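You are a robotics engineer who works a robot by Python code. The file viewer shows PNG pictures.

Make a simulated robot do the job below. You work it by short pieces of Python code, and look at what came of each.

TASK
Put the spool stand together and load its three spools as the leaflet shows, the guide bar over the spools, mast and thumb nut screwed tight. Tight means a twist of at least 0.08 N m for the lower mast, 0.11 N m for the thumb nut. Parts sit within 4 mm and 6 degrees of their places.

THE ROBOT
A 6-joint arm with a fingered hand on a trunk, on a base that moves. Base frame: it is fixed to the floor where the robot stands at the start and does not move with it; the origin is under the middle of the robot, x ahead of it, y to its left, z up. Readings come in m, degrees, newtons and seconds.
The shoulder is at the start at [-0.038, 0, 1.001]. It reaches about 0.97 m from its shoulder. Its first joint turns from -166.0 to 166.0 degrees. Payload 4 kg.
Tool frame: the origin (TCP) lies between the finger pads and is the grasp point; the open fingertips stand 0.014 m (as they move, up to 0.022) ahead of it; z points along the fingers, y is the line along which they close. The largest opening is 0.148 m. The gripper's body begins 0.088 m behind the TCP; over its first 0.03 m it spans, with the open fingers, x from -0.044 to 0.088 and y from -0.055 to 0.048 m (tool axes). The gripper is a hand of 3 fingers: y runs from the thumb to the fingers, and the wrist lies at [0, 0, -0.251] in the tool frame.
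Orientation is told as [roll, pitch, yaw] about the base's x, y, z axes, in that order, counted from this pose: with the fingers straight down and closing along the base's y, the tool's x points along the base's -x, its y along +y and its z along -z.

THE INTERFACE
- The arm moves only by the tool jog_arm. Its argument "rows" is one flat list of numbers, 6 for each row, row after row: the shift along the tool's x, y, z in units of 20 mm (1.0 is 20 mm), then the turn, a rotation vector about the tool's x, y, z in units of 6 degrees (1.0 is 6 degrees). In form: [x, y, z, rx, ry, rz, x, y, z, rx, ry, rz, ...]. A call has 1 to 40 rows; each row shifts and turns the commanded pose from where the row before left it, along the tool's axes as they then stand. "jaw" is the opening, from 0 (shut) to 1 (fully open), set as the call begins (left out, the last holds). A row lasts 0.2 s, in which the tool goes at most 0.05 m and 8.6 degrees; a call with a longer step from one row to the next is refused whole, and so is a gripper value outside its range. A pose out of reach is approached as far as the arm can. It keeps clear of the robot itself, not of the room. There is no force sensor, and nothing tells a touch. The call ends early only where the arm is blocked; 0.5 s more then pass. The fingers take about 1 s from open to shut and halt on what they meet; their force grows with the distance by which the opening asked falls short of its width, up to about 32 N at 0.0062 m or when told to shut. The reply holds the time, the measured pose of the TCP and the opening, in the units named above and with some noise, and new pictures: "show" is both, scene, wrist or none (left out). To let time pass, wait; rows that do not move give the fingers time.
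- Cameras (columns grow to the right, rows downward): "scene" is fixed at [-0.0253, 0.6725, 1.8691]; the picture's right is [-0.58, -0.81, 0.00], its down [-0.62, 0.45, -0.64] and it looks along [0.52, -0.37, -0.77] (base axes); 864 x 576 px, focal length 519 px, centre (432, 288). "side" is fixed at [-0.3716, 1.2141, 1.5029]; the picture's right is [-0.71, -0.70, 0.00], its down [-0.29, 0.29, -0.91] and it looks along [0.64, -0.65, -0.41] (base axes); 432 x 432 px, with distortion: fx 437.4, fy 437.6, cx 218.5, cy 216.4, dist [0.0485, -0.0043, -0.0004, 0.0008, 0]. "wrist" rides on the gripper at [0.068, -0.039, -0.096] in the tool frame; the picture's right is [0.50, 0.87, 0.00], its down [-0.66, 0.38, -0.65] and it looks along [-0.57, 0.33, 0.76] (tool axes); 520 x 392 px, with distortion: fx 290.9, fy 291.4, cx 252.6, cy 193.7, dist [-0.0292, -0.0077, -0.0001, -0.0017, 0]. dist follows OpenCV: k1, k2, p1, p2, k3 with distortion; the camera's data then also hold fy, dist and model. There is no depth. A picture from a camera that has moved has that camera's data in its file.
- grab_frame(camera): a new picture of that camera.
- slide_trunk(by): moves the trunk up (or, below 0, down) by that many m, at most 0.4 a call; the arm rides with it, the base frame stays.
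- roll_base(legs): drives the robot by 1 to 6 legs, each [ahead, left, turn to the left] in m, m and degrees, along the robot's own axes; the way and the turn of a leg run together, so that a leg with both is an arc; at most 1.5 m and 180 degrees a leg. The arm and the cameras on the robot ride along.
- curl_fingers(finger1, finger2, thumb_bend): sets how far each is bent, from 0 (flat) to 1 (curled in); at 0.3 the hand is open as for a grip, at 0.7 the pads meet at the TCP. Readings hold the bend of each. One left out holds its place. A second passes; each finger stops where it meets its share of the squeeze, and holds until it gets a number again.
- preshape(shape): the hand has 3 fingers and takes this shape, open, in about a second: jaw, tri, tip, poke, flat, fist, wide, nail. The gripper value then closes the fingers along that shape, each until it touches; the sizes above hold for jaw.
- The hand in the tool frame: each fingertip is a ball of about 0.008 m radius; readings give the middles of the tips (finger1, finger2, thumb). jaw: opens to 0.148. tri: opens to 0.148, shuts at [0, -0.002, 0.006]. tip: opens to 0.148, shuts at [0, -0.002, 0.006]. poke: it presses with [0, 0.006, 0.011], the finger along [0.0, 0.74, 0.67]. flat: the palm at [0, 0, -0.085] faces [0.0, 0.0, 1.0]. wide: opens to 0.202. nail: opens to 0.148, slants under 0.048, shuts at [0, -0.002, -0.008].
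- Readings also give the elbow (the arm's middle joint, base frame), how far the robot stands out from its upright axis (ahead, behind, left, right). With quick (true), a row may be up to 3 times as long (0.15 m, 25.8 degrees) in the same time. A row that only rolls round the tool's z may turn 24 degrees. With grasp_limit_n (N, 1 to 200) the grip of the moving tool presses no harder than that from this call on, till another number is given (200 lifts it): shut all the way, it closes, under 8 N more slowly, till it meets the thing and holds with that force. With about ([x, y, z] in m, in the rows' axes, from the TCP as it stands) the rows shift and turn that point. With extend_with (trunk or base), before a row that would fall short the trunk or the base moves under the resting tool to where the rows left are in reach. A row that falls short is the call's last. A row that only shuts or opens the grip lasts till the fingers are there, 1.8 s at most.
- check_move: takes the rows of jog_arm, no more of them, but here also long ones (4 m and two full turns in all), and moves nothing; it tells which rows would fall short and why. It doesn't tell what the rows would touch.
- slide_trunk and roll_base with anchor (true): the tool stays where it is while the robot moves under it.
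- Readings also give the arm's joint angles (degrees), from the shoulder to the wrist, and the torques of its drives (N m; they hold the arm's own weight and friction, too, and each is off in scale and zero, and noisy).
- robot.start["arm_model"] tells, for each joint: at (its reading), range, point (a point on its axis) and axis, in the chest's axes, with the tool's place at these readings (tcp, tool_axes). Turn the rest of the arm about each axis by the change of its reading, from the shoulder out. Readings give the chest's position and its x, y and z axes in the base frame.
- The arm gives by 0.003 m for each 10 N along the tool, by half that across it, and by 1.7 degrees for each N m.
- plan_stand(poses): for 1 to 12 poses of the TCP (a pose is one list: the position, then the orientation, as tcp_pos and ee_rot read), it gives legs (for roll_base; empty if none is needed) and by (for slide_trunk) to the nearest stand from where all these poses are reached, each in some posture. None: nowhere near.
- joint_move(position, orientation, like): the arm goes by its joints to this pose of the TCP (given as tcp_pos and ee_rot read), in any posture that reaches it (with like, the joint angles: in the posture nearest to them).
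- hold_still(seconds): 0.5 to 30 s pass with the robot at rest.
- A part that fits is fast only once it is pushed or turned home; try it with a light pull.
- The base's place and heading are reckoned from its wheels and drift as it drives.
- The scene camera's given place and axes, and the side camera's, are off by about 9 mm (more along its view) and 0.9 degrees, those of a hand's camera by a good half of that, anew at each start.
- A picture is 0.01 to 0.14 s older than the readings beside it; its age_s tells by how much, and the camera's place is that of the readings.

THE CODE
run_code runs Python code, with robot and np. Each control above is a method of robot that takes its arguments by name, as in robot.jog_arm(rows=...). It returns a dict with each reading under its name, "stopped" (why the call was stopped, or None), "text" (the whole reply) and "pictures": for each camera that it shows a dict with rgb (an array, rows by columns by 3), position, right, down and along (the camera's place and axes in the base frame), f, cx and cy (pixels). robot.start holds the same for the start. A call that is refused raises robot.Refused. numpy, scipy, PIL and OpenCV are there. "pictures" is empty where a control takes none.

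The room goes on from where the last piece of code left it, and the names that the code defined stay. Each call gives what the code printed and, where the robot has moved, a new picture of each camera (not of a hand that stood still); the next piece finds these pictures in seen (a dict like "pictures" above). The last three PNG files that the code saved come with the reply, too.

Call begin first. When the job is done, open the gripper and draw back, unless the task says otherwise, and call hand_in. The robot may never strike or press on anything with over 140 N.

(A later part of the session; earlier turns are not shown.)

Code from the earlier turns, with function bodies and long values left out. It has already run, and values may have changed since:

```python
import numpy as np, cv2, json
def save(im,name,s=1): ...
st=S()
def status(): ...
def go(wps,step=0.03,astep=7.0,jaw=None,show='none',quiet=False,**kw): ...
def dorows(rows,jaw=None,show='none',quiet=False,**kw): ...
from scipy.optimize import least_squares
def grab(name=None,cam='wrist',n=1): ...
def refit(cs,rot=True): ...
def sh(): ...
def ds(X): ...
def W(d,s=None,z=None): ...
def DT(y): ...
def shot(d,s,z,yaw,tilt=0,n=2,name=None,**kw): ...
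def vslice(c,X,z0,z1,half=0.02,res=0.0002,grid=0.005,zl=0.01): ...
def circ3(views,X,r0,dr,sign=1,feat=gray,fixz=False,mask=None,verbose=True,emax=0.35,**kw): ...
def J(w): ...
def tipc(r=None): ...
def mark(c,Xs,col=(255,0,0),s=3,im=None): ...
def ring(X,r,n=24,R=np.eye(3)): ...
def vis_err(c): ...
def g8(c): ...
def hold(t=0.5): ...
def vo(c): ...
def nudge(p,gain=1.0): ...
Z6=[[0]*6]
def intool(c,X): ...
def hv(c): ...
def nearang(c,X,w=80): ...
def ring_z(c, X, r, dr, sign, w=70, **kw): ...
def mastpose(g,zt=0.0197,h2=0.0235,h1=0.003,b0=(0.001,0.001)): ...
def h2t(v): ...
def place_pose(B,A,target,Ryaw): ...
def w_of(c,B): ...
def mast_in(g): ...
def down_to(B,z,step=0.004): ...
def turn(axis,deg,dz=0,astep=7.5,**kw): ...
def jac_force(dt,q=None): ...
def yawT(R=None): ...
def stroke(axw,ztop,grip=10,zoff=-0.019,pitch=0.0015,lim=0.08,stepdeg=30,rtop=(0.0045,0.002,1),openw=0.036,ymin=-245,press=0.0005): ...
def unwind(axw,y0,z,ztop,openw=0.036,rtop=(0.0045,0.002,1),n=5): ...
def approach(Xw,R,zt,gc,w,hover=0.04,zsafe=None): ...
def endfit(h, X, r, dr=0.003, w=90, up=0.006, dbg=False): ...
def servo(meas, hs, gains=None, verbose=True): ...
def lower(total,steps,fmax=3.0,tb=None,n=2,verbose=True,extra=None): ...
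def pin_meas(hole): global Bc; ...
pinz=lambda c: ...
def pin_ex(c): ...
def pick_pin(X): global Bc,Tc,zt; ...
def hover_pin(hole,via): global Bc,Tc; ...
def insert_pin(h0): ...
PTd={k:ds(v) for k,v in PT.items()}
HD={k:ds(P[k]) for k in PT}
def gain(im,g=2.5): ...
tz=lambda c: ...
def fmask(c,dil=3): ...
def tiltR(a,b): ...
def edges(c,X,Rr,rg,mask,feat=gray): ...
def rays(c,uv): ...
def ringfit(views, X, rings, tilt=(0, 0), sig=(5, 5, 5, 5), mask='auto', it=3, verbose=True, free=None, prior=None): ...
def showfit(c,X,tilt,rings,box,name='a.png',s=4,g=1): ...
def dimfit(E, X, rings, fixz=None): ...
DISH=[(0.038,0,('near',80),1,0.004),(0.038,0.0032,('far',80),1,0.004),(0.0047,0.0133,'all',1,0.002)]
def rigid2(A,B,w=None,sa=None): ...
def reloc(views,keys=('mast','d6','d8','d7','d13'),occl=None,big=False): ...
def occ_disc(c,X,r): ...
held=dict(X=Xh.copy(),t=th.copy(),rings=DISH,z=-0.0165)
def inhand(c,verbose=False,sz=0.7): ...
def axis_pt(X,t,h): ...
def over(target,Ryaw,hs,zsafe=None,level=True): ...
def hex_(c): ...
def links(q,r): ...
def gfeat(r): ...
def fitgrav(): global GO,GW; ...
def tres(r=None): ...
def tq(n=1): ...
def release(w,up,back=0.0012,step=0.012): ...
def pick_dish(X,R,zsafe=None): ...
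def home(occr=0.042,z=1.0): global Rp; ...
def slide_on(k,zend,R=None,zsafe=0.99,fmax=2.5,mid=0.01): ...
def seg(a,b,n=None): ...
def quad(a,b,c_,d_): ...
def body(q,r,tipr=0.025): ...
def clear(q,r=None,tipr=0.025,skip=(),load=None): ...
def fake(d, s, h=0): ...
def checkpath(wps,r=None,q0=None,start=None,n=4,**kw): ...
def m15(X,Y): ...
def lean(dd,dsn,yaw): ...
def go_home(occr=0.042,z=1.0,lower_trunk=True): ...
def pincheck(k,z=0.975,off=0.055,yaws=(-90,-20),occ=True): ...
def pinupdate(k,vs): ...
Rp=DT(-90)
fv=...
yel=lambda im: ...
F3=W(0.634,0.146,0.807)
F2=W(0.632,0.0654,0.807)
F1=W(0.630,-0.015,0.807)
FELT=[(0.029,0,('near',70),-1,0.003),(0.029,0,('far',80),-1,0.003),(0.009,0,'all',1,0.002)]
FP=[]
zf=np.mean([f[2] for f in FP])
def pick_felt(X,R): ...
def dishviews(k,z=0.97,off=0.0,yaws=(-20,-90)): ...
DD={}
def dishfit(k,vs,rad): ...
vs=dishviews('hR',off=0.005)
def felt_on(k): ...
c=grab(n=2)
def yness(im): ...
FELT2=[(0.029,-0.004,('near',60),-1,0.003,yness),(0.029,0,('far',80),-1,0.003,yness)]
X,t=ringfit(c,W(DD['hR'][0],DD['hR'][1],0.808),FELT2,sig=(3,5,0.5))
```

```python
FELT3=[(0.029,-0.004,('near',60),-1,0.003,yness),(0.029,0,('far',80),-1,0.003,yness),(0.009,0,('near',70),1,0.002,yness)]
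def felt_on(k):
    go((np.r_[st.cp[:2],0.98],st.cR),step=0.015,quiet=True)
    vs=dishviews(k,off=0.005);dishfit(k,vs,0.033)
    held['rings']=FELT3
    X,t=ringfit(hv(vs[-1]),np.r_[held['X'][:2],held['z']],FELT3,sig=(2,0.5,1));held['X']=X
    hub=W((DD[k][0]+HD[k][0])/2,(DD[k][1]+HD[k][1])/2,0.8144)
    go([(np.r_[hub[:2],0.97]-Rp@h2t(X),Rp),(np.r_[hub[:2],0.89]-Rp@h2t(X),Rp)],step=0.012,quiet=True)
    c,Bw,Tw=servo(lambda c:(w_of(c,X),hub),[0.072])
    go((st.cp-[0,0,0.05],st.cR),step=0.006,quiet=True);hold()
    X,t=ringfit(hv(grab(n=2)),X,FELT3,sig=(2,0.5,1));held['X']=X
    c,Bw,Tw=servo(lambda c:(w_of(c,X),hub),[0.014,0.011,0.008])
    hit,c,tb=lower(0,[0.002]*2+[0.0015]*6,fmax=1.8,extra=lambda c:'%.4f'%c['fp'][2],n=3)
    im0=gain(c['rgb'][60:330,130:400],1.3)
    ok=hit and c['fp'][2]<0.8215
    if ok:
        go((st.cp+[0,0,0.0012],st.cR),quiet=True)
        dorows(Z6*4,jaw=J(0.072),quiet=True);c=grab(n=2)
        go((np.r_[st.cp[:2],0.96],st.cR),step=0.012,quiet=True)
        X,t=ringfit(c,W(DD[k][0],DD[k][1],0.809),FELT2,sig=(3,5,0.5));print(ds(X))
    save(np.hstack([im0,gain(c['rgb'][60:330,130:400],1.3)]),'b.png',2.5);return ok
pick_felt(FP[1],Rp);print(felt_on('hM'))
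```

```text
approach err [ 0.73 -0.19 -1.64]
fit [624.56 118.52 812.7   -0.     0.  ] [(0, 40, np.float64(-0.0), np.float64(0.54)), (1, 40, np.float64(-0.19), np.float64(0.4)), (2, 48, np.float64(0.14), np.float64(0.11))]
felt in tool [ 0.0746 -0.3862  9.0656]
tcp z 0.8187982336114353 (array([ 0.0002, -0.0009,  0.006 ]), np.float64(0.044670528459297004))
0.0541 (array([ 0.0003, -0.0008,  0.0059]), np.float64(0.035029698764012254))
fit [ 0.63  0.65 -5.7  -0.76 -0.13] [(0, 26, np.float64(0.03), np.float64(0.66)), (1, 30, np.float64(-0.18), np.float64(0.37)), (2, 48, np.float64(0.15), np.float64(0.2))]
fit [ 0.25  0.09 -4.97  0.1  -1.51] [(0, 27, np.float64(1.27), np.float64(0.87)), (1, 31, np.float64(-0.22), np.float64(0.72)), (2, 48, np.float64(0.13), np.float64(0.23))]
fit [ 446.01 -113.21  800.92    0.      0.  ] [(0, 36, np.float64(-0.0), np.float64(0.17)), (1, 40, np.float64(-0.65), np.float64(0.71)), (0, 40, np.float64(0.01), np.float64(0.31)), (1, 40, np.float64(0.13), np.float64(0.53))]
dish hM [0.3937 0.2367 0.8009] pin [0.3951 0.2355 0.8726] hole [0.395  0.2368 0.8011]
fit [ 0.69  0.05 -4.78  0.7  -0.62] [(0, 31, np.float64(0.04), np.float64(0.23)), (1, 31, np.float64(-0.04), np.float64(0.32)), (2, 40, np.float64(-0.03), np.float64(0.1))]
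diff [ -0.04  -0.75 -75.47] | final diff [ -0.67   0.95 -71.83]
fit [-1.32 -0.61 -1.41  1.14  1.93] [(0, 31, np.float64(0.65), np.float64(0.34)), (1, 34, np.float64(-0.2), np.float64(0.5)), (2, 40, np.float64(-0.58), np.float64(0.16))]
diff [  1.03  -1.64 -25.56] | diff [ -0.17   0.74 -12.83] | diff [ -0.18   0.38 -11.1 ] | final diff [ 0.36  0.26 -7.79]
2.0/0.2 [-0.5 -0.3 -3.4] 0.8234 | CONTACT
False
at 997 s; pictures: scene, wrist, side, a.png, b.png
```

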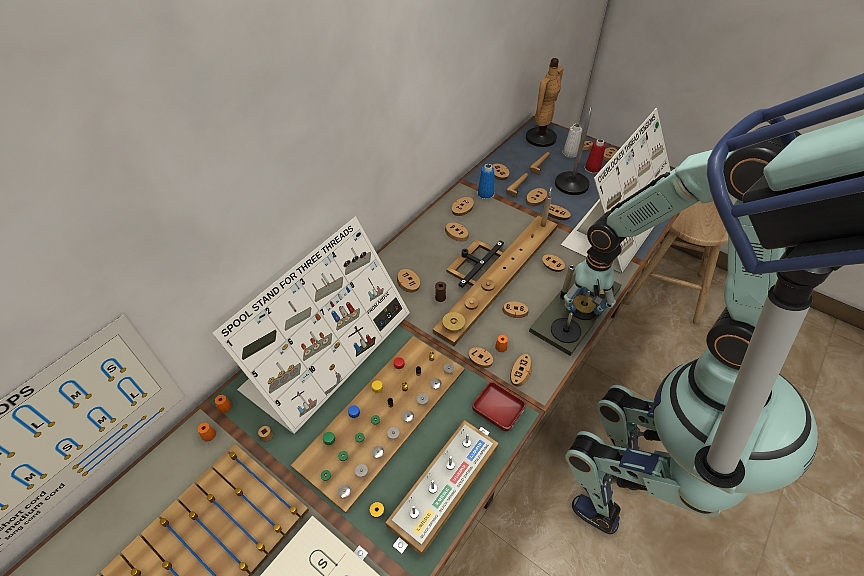

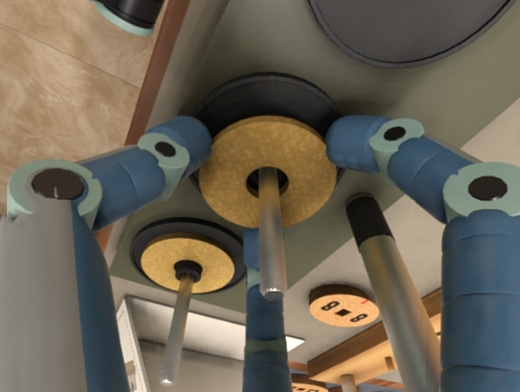

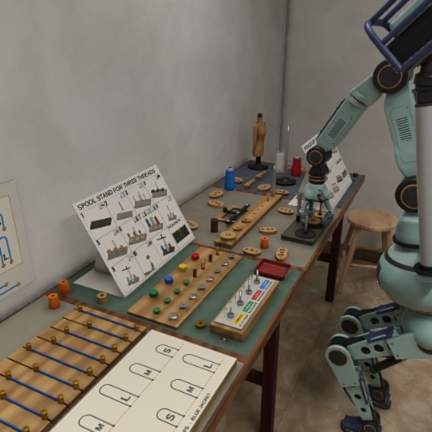

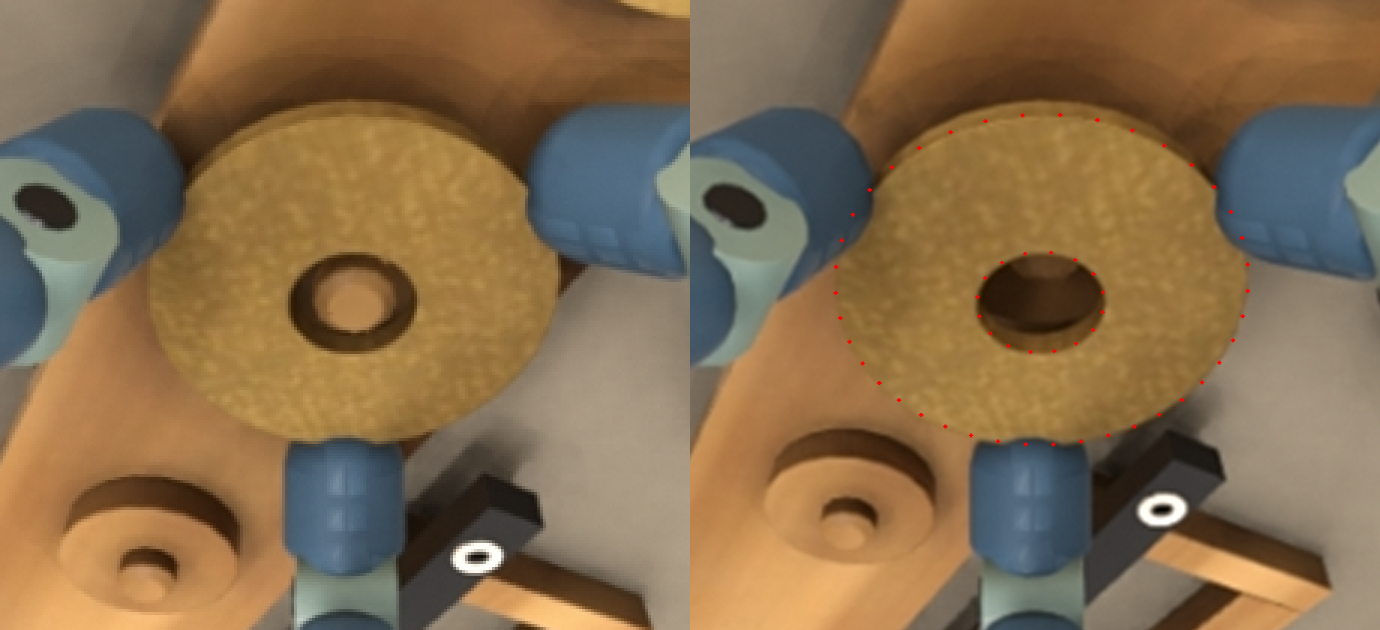

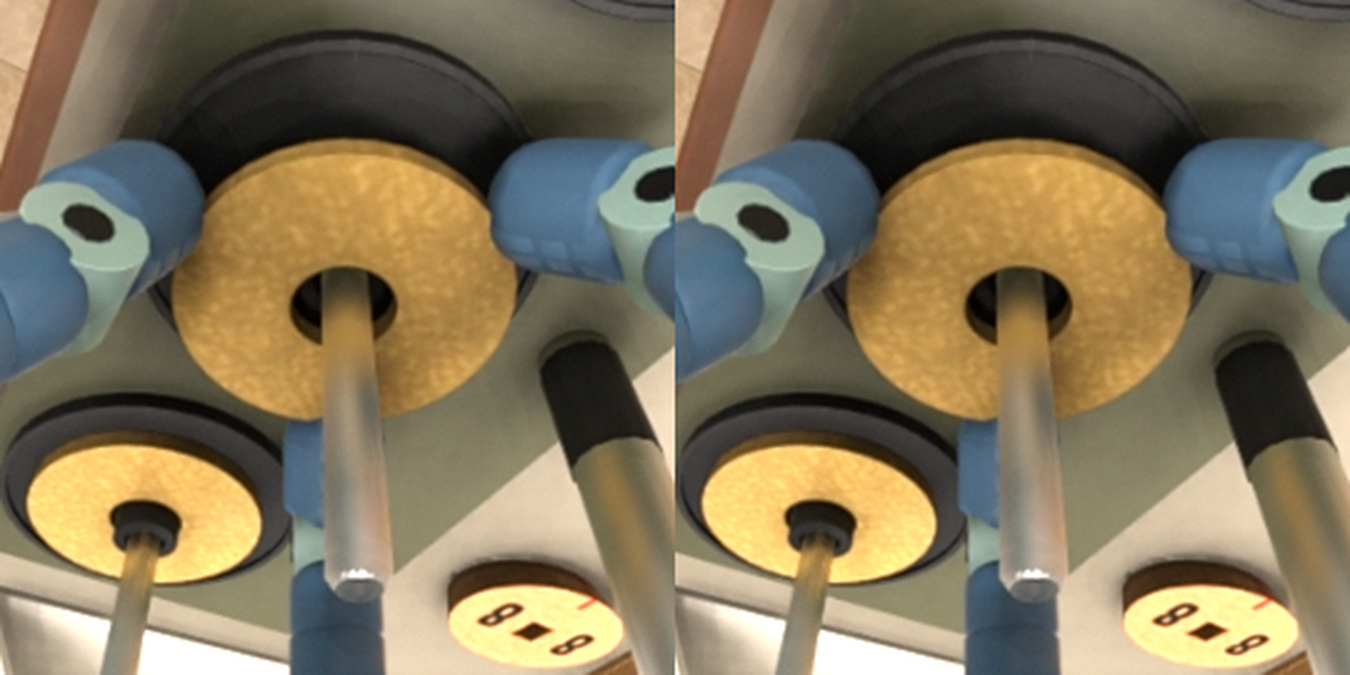

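```python
def felt_finish(k,X):
    hub=W((DD[k][0]+HD[k][0])/2,(DD[k][1]+HD[k][1])/2,0.8144)
    c,Bw,Tw=servo(lambda c:(w_of(c,X),hub),[0.012,0.010,0.008])
    hit,c,tb=lower(0,[0.002]*2+[0.0015]*6,fmax=1.8,extra=lambda c:'%.4f'%c['fp'][2],n=3)
    im0=gain(c['rgb'][60:330,130:400],1.3)
    ok=hit and c['fp'][2]<0.8215
    if ok:
        go((st.cp+[0,0,0.0012],st.cR),quiet=True)
        dorows(Z6*4,jaw=J(0.072),quiet=True);c=grab(n=2)
        go((np.r_[st.cp[:2],0.96],st.cR),step=0.012,quiet=True)
        X,t=ringfit(c,W(DD[k][0],DD[k][1],0.809),FELT2,sig=(3,5,0.5));print(ds(X))
    save(np.hstack([im0,gain(c['rgb'][60:330,130:400],1.3)]),'b.png',2.5);return ok
go((st.cp+[0,0,0.006],st.cR),quiet=True);hold()
print(felt_finish('hM',np.array([0.0007,0.0002,-0.0048])))
```

```text
diff [-1.71  1.87 -8.55] | diff [  0.22   0.02 -11.97] | diff [  0.45  -0.37 -10.08] | final diff [-0.17 -0.16 -8.17]
2.0/2.3 [-0.4  0.6  0.4] 0.8251 | 4.0/4.0 [-0.2 -0.4  0.7] 0.8234 | 5.5/5.4 [0.1 0.2 0.2] 0.8219 | 7.0/7.5 [-0.   0.6  0.5] 0.8198 | 8.5/8.8 [-0.8 -0.4 -0.4] 0.8186 | 10.0/9.2 [-0.2  0.3 -3. ] 0.8182 | CONTACT
fit [ 445.38 -112.39  810.23   -0.86    0.12] [(0, 40, np.float64(0.0), np.float64(0.24)), (1, 40, np.float64(0.03), np.float64(0.35))]
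[0.3933 0.2357 0.8102]
True
at 1018 s; pictures: scene, wrist, side, b.png
```

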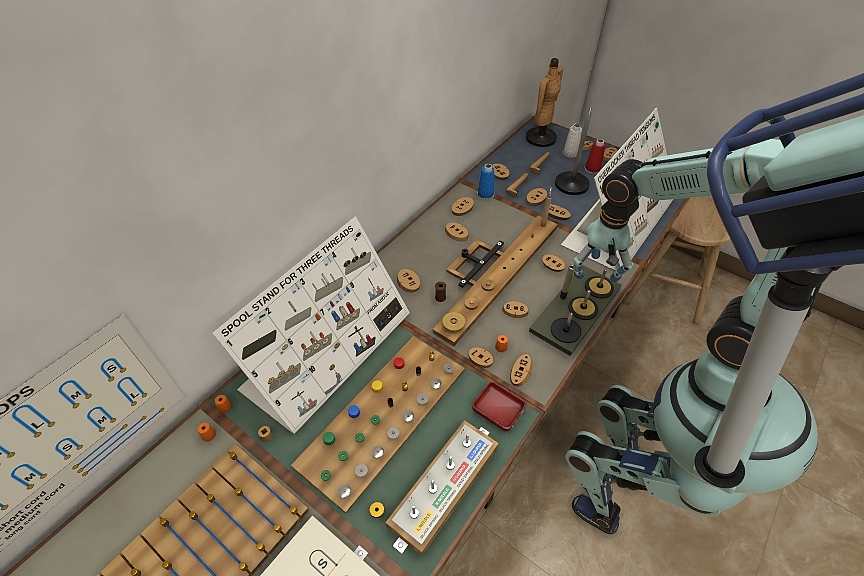

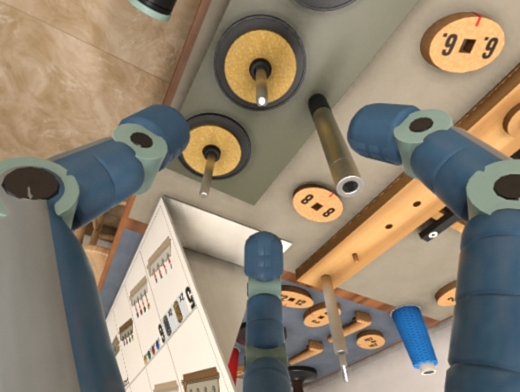

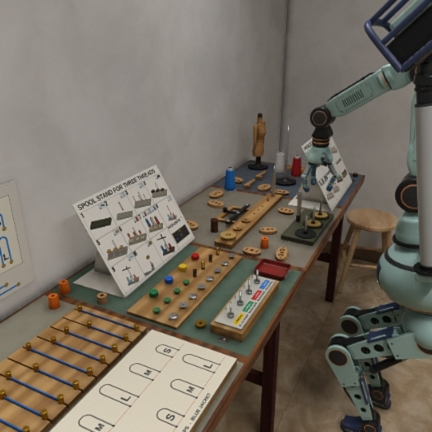

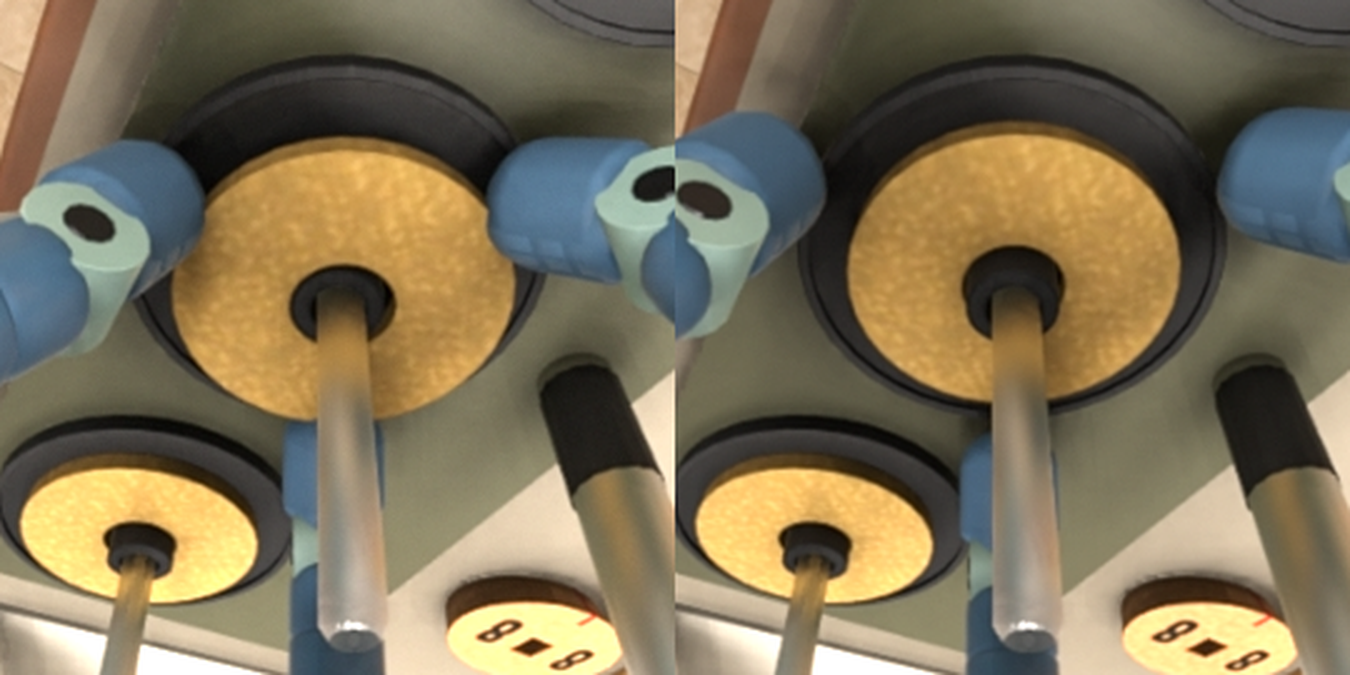

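```python
checkpath([(FP[0]+[0,0,0.12],Rp),(FP[0]+[0,0,0.004],Rp)],tipr=0.046)
go((W(0.47,0.16,0.98),Rp),quiet=True)
pick_felt(FP[0],Rp)
go((np.r_[st.cp[:2],0.98],st.cR),step=0.015,quiet=True)
k='hL';vs=dishviews(k,off=0.005);dishfit(k,vs,0.033)
X,t=ringfit(hv(vs[-1]),np.r_[held['X'][:2],held['z']],FELT3,sig=(2,0.3,1))
hub=W((DD[k][0]+HD[k][0])/2,(DD[k][1]+HD[k][1])/2,0.8144)
assert abs(X[2]+0.005)<0.0015
go([(np.r_[hub[:2],0.97]-Rp@h2t(X),Rp),(np.r_[hub[:2],0.89]-Rp@h2t(X),Rp)],step=0.012,quiet=True)
c,Bw,Tw=servo(lambda c:(w_of(c,X),hub),[0.072])
go((st.cp-[0,0,0.052],st.cR),step=0.006,quiet=True);hold()
print(felt_finish(k,X))
```

```text
[ 0.63  -0.013  0.934] [-24.  31.   0.  67.  -5.  72.  25.] [(96, 'finger', 'brown'), (105, 'finger', 'leaf1'), (261, 'finger', 'mast')]
[ 0.63  -0.013  0.818] [-24.  37.   0.  75.  -5.  58.  25.] [(36, 'finger', 'brown'), (46, 'finger', 'leaf1'), (248, 'palm', 'mast')]
approach err [-0.28 -1.11  0.27]
fit [599.47 194.25 813.53  -0.     0.  ] [(0, 40, np.float64(-0.02), np.float64(0.71)), (1, 40, np.float64(-0.08), np.float64(0.38)), (2, 48, np.float64(0.1), np.float64(0.1))]
felt in tool [ 0.812   0.6594 10.1406]
tcp z 0.8181276349000228 (array([ 0.0001, -0.0002,  0.0061]), np.float64(0.044927621620796825))
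0.0534 (array([-0.0001, -0.0003,  0.0061]), np.float64(0.034687428789845945))
fit [ 0.18 -0.11 -5.22 -0.74 -0.22] [(0, 27, np.float64(1.45), np.float64(0.88)), (1, 32, np.float64(-0.19), np.float64(0.4)), (2, 48, np.float64(0.14), np.float64(0.23))]
fit [-0.49 -0.55 -4.24  0.45  1.25] [(0, 27, np.float64(1.45), np.float64(0.9)), (1, 31, np.float64(-0.28), np.float64(0.56)), (2, 48, np.float64(0.05), np.float64(0.37))]
fit [420.22 -25.66 800.68  -0.     0.  ] [(0, 40, np.float64(0.5), np.float64(0.78)), (1, 40, np.float64(-0.06), np.float64(0.59)), (0, 40, np.float64(0.17), np.float64(0.31)), (1, 40, np.float64(0.27), np.float64(0.43))]
dish hL [0.3946 0.1454 0.8007] pin [0.3953 0.1445 0.8726] hole [0.3957 0.1447 0.8006]
fit [-0.79 -0.26 -3.44 -0.1   1.23] [(0, 31, np.float64(0.1), np.float64(0.31)), (1, 31, np.float64(-0.03), np.float64(0.36)), (2, 40, np.float64(-0.07), np.float64(0.36))]
Traceback (most recent call last):
  File "code82", line 9, in <module>
    assert abs(X[2]+0.005)<0.0015
           ^^^^^^^^^^^^^^^^^^^^^^
AssertionError
at 1037 s; pictures: scene, wrist, side, a.png
```

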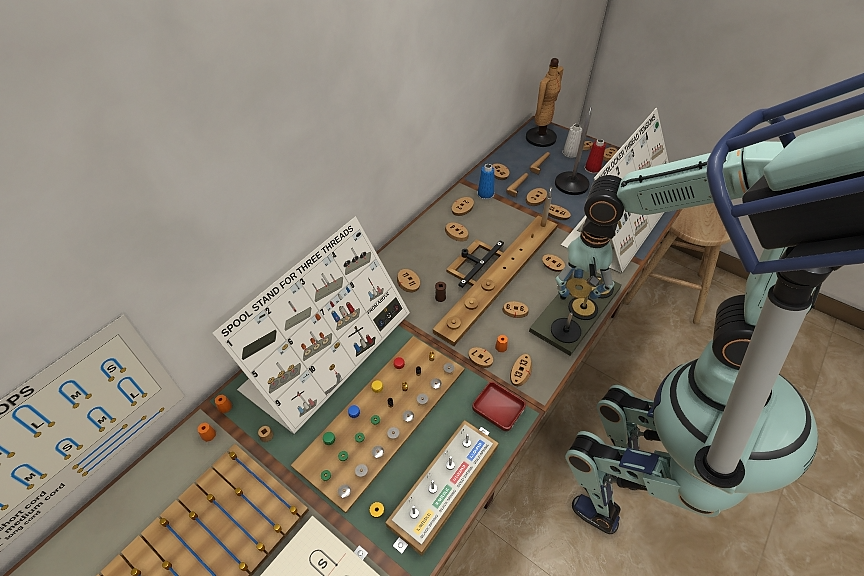

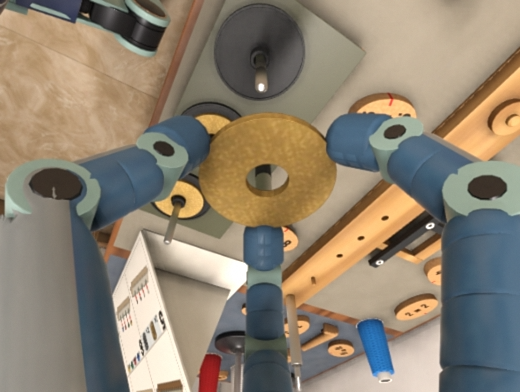

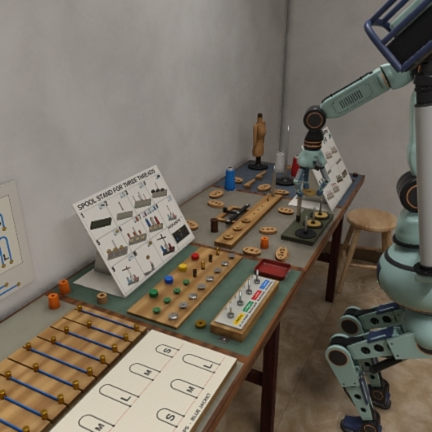

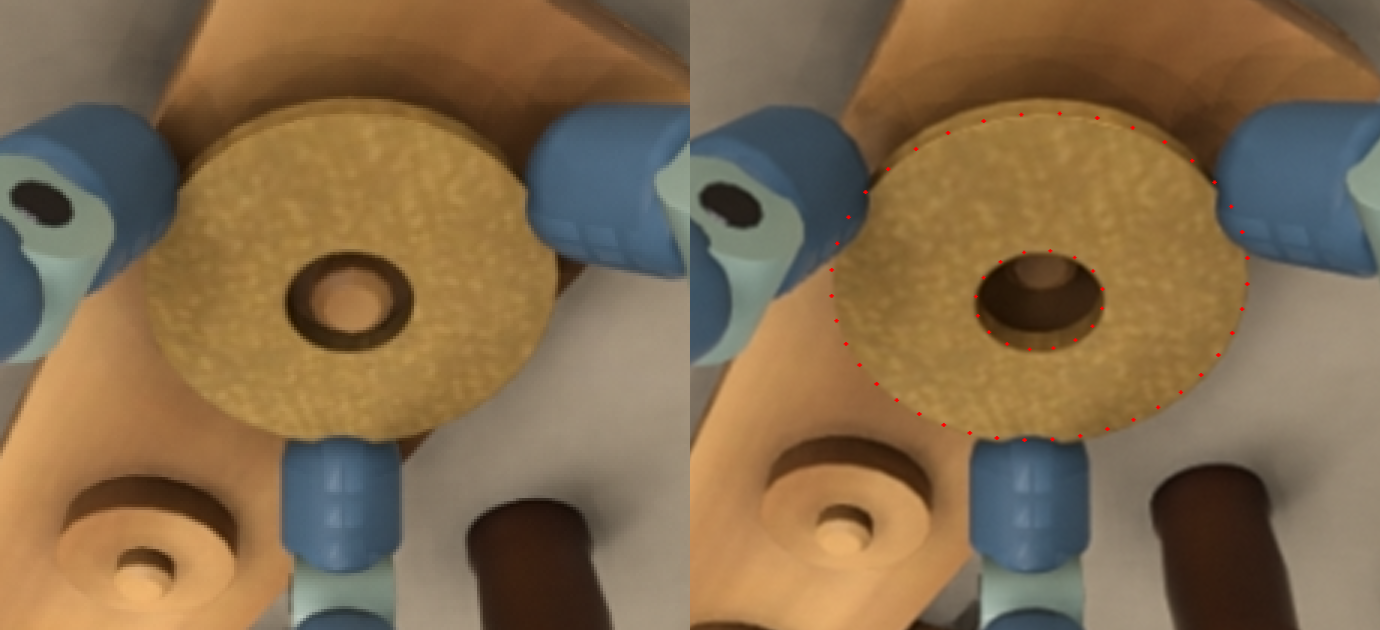

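```python
X,t=ringfit(hv(vs[-1]),np.r_[0,0,-0.0046],FELT3,sig=(2,0.01,1))
go([(np.r_[hub[:2],0.97]-Rp@h2t(X),Rp),(np.r_[hub[:2],0.89]-Rp@h2t(X),Rp)],step=0.012,quiet=True)
c,Bw,Tw=servo(lambda c:(w_of(c,X),hub),[0.072])
go((st.cp-[0,0,0.052],st.cR),step=0.006,quiet=True);hold()
ok=felt_finish(k,X);print(ok)
if ok:
    dorows(Z6*3,jaw=1,quiet=True)
    ov=[shot(0.47,0.04,0.89,-30),shot(0.49,0.02,0.88,-100),shot(0.50,0.03,0.88,30),shot(0.46,0.015,0.87,-30,-10)]
    refit(ov)
    O1=W(0.501,0.0135,0.8144)
    O1,_=circ3(ov,O1,0.0045,0.003)
    save(np.hstack([vslice(c,O1,0.75,0.85,0.022,0.00012,0.005,0.005)[0] for c in ov]),'a.png')
```

```text
fit [-0.15  0.21 -4.6  -1.21  0.51] [(0, 32, np.float64(0.2), np.float64(0.28)), (1, 31, np.float64(0.04), np.float64(0.34)), (2, 40, np.float64(-0.09), np.float64(0.39))]
diff [  0.03   0.27 -74.6 ] | final diff [ -0.39   0.23 -71.63]
diff [ -1.17   0.24 -20.35] | diff [  0.07   0.26 -11.26] | diff [ 0.17 -0.36 -9.69] | final diff [ 0.64 -0.12 -8.43]
2.0/1.5 [ 0.1 -0.2 -0.1] 0.8259 | 4.0/3.7 [ 0.2  0.4 -0.5] 0.8237 | 5.5/5.2 [ 0.7  0.1 -0.7] 0.8222 | 7.0/7.1 [-0.   0.1 -0.6] 0.8204 | 8.5/7.5 [-0.3  0.  -0.3] 0.8199 | 10.0/9.4 [-0.2 -0.3 -0.9] 0.8181 | 11.5/9.5 [ 0.8 -0.7 -5.3] 0.8179 | CONTACT
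fit [418.94 -24.08 809.99  -0.58   0.17] [(0, 40, np.float64(0.01), np.float64(0.2)), (1, 40, np.float64(0.07), np.float64(0.4))]
[0.3938 0.1436 0.81  ]
True
refit [ 0.0595  0.0156 -1.023 ] [-0.0424 -0.1426 -0.015 ]
circ [0.5011 0.0147 0.8162] r [4.36 4.46 4.38 4.27] res [0.27 0.16 0.12 0.08]
at 1078 s; pictures: scene, wrist, side, b.png, a.png
```

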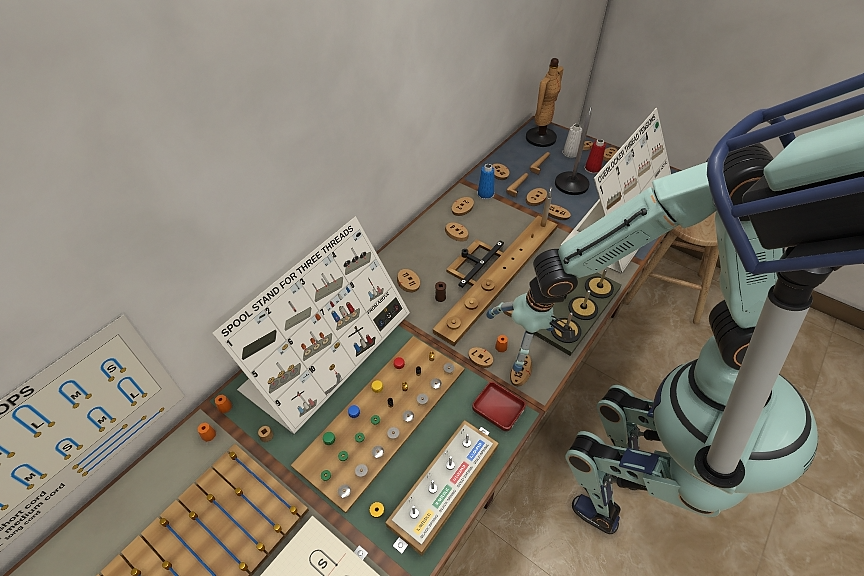

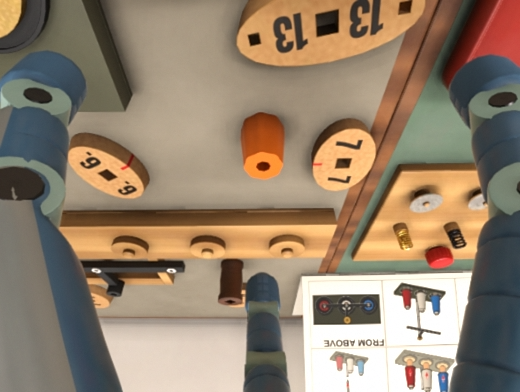

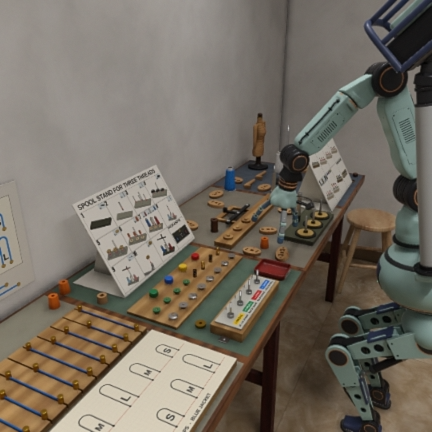

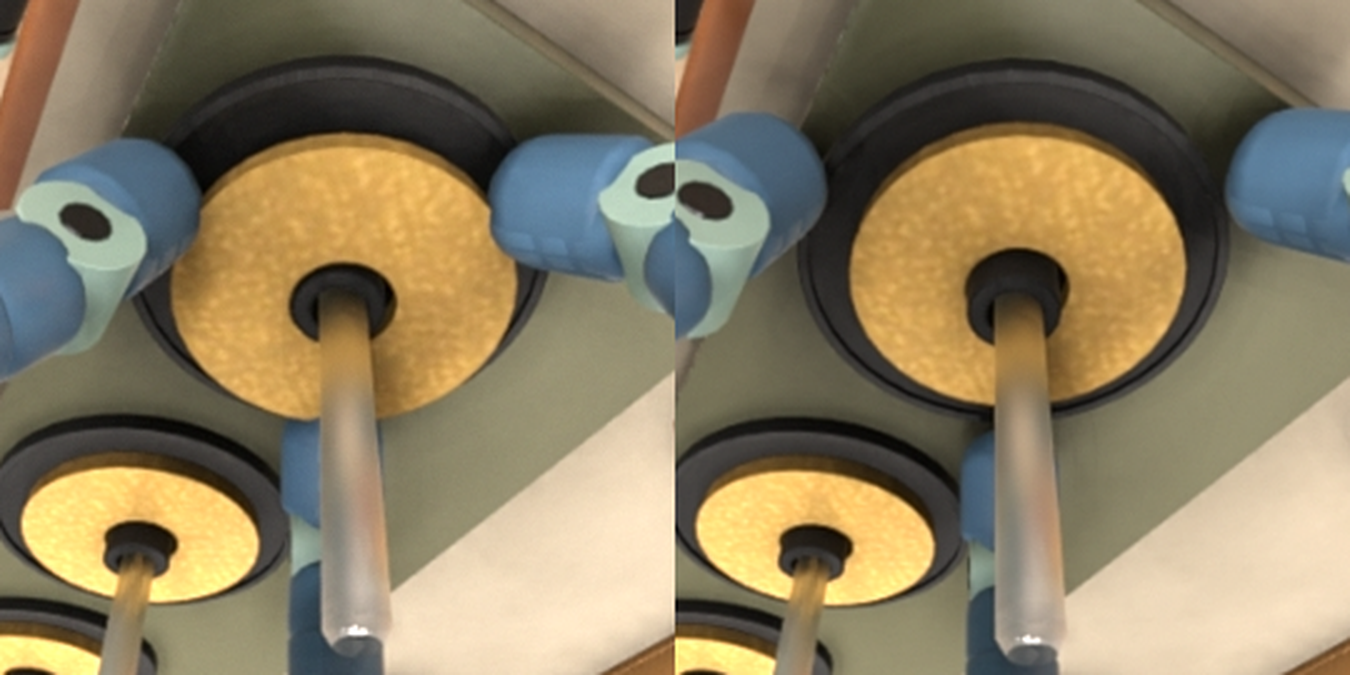

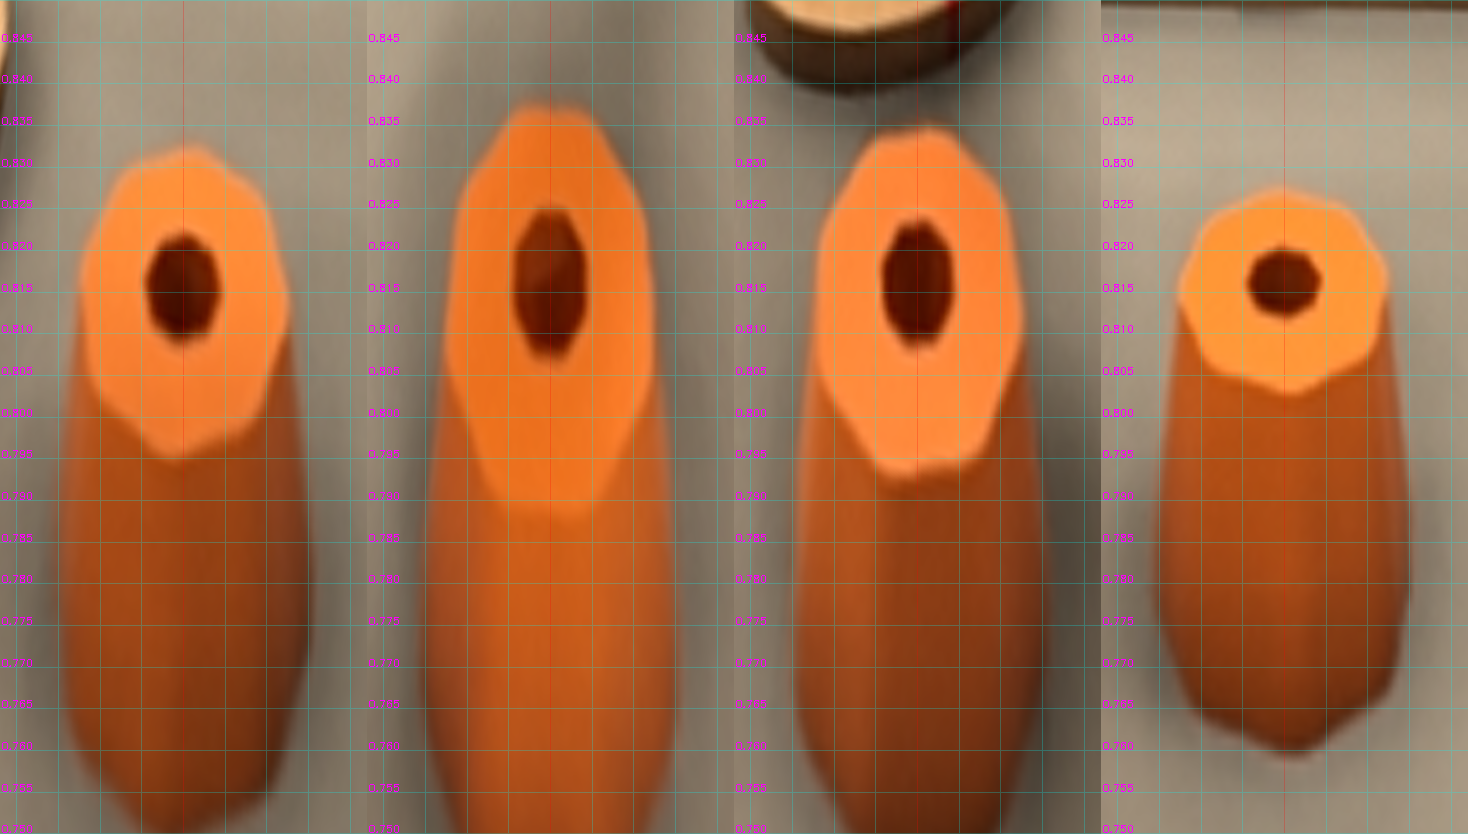

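```python
def polyr(th,r,n,ph): 
    if not n: return r+0*th
    s_=2*np.pi/n;return r*np.cos(s_/2)/np.cos((th-ph)%s_-s_/2)
def polyfit(views,X,rings,n=8,ph=None,tilt=(0,0),sig=(5,5,5),it=4,verbose=True,mask='auto'):
    if isinstance(views,dict): views=[views]
    ms=[fmask(c) if isinstance(mask,str) else mask for c in views]
    x0=np.r_[np.array(X)*1e3,np.array(tilt,float)];sg=np.array([sig[0],sig[0],sig[1],sig[2],sig[2]]);x=np.r_[x0,0 if ph is None else ph]
    for k in range(it):
        Rr=tiltR(*np.radians(x[3:5]));E=[]
        for c,m in zip(views,ms):
            for j,rg in enumerate(rings):
                rg2=list(rg);rg2[0]*=0.96
                uv=edges(c,x[:3]*1e-3,Rr,rg2,m)
                if len(uv): E.append((c,j,uv,rays(c,uv)))
        def res(x):
            Rr=tiltR(*np.radians(x[3:5]));nn=Rr[:,2];o=[]
            for c,j,uv,v in E:
                C=x[:3]*1e-3+nn*rings[j][1];t=((C-c['position'])@nn)/(v@nn);Y=(c['position']+v*t[:,None]-C)@Rr
                o.append((np.hypot(Y[:,0],Y[:,1])-polyr(np.arctan2(Y[:,1],Y[:,0]),rings[j][0],n,np.radians(x[5])))*1e3)
            return o
        f=lambda x:np.concatenate([r/0.2 for r in res(x)]+[(x[:5]-x0)/sg])
        starts=[x] if k else [np.r_[x[:5],p_] for p_ in np.arange(0,360/n,90/n)]
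        x=min((least_squares(f,s_,loss='soft_l1') for s_ in starts),key=lambda s:s.cost).x
    if verbose: print('pfit',np.round(x,2),[(j,len(r),float(round(np.median(r),2)),float(round(np.std(r),2))) for (c,j,_,_),r in zip(E,res(x))])
    polyfit.ph=x[5];return x[:3]*1e-3,x[3:5]
def showpoly(c,X,t,rings,box,n=8,s=4,name='a.png',g=1):
    Rr=tiltR(*np.radians(t));im=gain(cv2.resize(c['rgb'],None,fx=s,fy=s,interpolation=cv2.INTER_CUBIC),g);th=np.radians(polyfit.ph+np.arange(0,360,15))
    for rg in rings:
        r=polyr(th,rg[0],n,np.radians(polyfit.ph));mark(c,X+np.c_[r*np.cos(th),r*np.sin(th),0*th+rg[1]]@Rr.T,im=im,s=s,col=(0,255,0))
    im=im[box[0]*s:box[1]*s,box[2]*s:box[3]*s]
    if name: save(im,name)
    return im
def oness(im): im=im.astype(float);return (im[...,0]-im[...,2]-0.5*im[...,1])/(im.sum(-1)+20)*200
redc=lambda im:im[...,0].astype(float)
HOLD=[(0.0155,0,('near',70),-1,0.003,oness),(0.0127,0.035,('near',70),-1,0.002,redc),(0.0127,0.035,('far',80),-1,0.002,oness),(0.0046,0.035,'all',1,0.002,redc)]
for c in ov: X,t=polyfit(c,np.r_[O1[:2],0.7812],HOLD,sig=(3,0.3,0.01))
X,t=polyfit(ov,np.r_[O1[:2],0.7812],HOLD,sig=(3,2,0.01));print(ds(X))
showpoly(ov[1],X,t,HOLD,(40,200,180,340),s=5);
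```

```text
pfit [483.17 130.   781.93   0.    -0.    24.36] [(0, 40, 0.01, 0.15), (1, 40, 0.03, 0.11), (2, 40, 0.08, 0.27), (3, 48, -0.08, 0.08)]
pfit [483.2  131.13 783.5    0.    -0.    24.48] [(0, 40, 0.03, 0.15), (1, 40, -0.01, 0.11), (2, 40, 0.05, 0.26), (3, 48, 0.02, 0.06)]
pfit [483.86 128.87 784.52  -0.    -0.01  23.52] [(0, 40, -0.12, 0.17), (1, 40, 0.14, 0.23), (2, 40, 0.31, 0.28), (3, 48, -0.16, 0.22)]
pfit [483.59 130.42 781.3    0.    -0.    24.02] [(0, 40, -0.01, 0.14), (1, 40, 0.13, 0.11), (2, 40, -0.09, 0.28), (3, 48, -0.14, 0.2)]
pfit [483.85 130.45 781.07   0.01  -0.   -20.84] [(0, 40, 0.3, 0.19), (1, 40, 0.28, 0.1), (2, 40, -0.1, 0.27), (3, 48, -0.05, 0.16), (0, 40, 0.19, 0.17), (1, 40, -0.03, 0.15), (2, 40, 0.47, 0.22), (3, 48, 0.01, 0.21), (0, 40, 0.06, 0.22), (1, 40, -0.02, 0.32), (2, 40, 0.94, 0.4), (3, 48, -0.05, 0.19), (0, 40, 0.06, 0.17), (1, 40, 0.16, 0.11), (2, 40, -0.1, 0.26), (3, 48, -0.1, 0.19)]
[0.5011 0.0147 0.7811]
at 1078 s; pictures: a.png
```

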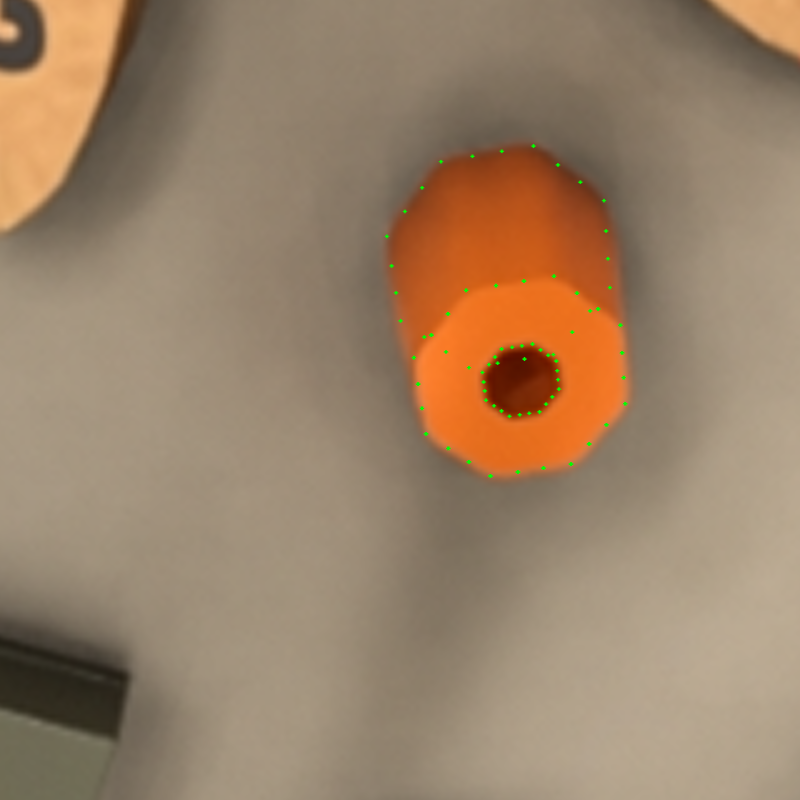

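```python
def inhand(c,verbose=False,sz=0.01):
    X0=held['X'].copy();X0[2]=held['z']
    if held.get('poly'): X,t=polyfit(hv(c),X0,held['rings'],tilt=held['t'],sig=(5,sz,5),verbose=verbose)
    else: X,t=ringfit(hv(c),X0,held['rings'],tilt=held['t'],sig=(5,sz,5),verbose=verbose)
    held['X']=X;held['t']=t;return X,t
def pick_holder(X,R,zsafe=None,hover=0.04):
    c=approach(X,R,X[2]+0.028,[0,0.0015,0],0.046,hover=hover,zsafe=zsafe)
    Xd,t=polyfit(c,X,HOLD,sig=(4,0.3,0.01));e=intool(c,Xd+[0,0,0.02])-[0,0.0015,0];print('in tool',e*1e3)
    if np.linalg.norm(e[:2])>0.0008: go((st.cp+st.cR@np.r_[e[:2],0],st.cR),quiet=True)
    dorows(Z6*4,jaw=0.0,grasp_limit_n=12,quiet=True);g0=grab(n=2);print(st.r['opening'],tipc())
    z0=0.7812-g0['fp'][2];print('z0',z0)
    held.update(X=np.array([0.0,0.0015,z0]),t=np.zeros(2),rings=HOLD,z=z0,poly=True);inhand(g0,True,2)
    go((st.cp+[0,0,0.02],st.cR),step=0.004,quiet=True);hold(1);g1=grab(n=2);inhand(g1,True,2)
    showpoly(hv(g1),held['X'],held['t'],HOLD,(90,270,180,360),s=5)
pick_holder(X,DT(-30),zsafe=0.88)
```

```text
approach err [-0.24 -0.58  0.06]
pfit [482.79 129.6  782.87   0.     0.    24.64] [(0, 40, 0.09, 0.21), (1, 40, -0.07, 0.56), (2, 23, -0.17, 0.19), (3, 48, 0.01, 0.05)]
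in tool [ 0.7476 -0.4408  6.2634]
0.0245 (array([-0.0018,  0.0006,  0.0054]), np.float64(0.019250965850670446))
z0 -0.027280671587353922
pfit [  0.77  -0.11 -25.73   0.35   0.72  36.38] [(0, 30, 0.02, 0.14), (1, 40, 0.0, 0.09), (2, 19, -0.06, 0.15), (3, 48, 0.06, 0.06)]
pfit [  0.78  -0.02 -25.96   0.53   0.72  -8.47] [(0, 30, 0.01, 0.18), (1, 40, 0.02, 0.09), (2, 19, -0.13, 0.17), (3, 48, 0.06, 0.09)]
at 1088 s; pictures: scene, wrist, side, a.png
```

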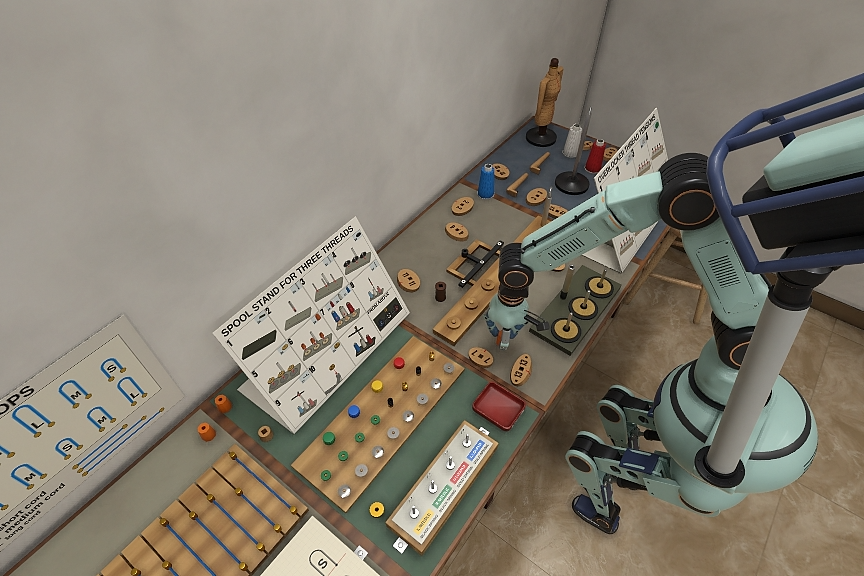

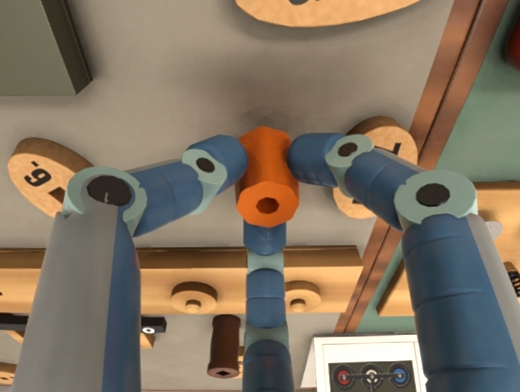

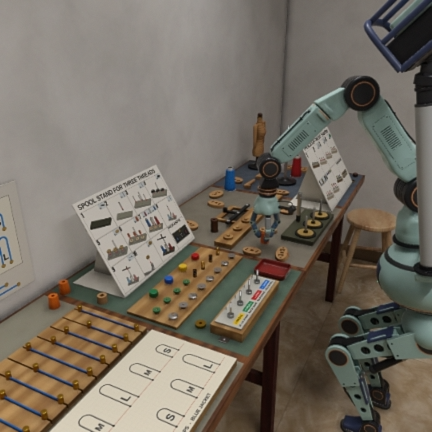

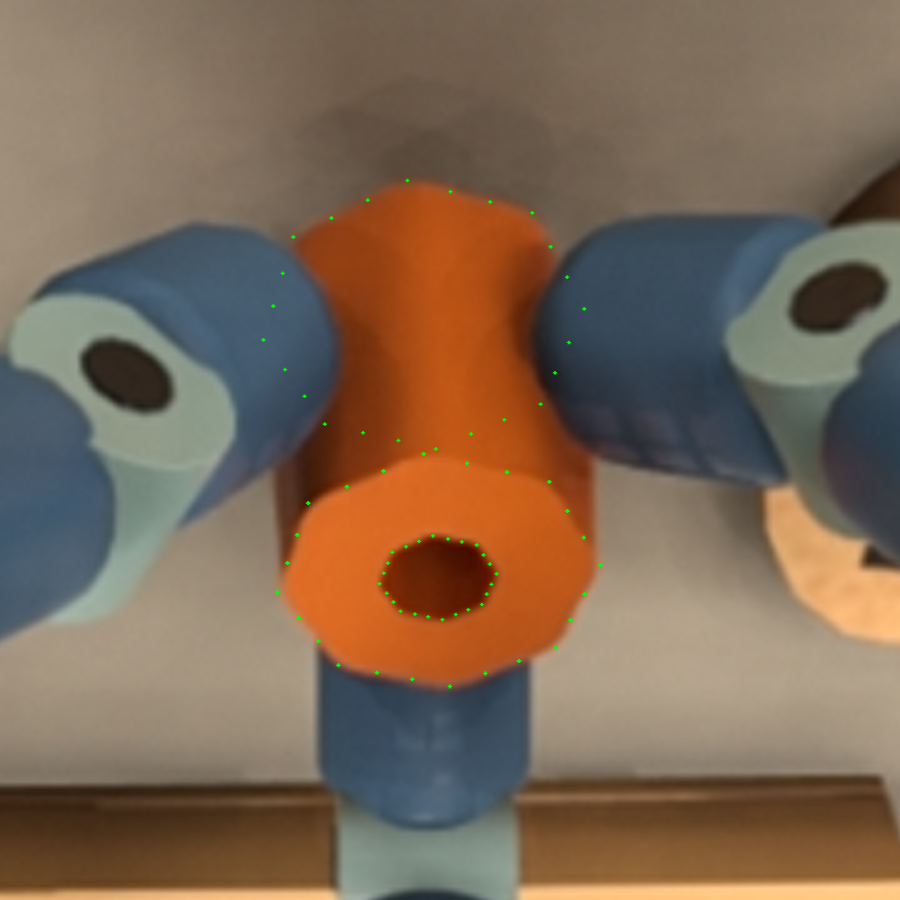

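```python
held['z']=-0.0268
go((np.r_[st.cp[:2],0.98],st.cR),step=0.015,quiet=True)
vs=pincheck('hR',z=0.965,off=0.0,yaws=(-20,-90))
```

```text
axis [0.3947 0.3293 0.8725] res [ 0. -0.] r [3.95 4.  ]
top [ 1.03 -0.7   0.  ]
top [ 0.46 -0.23  0.  ]
sides [ 1.05 -0.8   0.  ]
at 1096 s; pictures: scene, wrist, side, b.png
```

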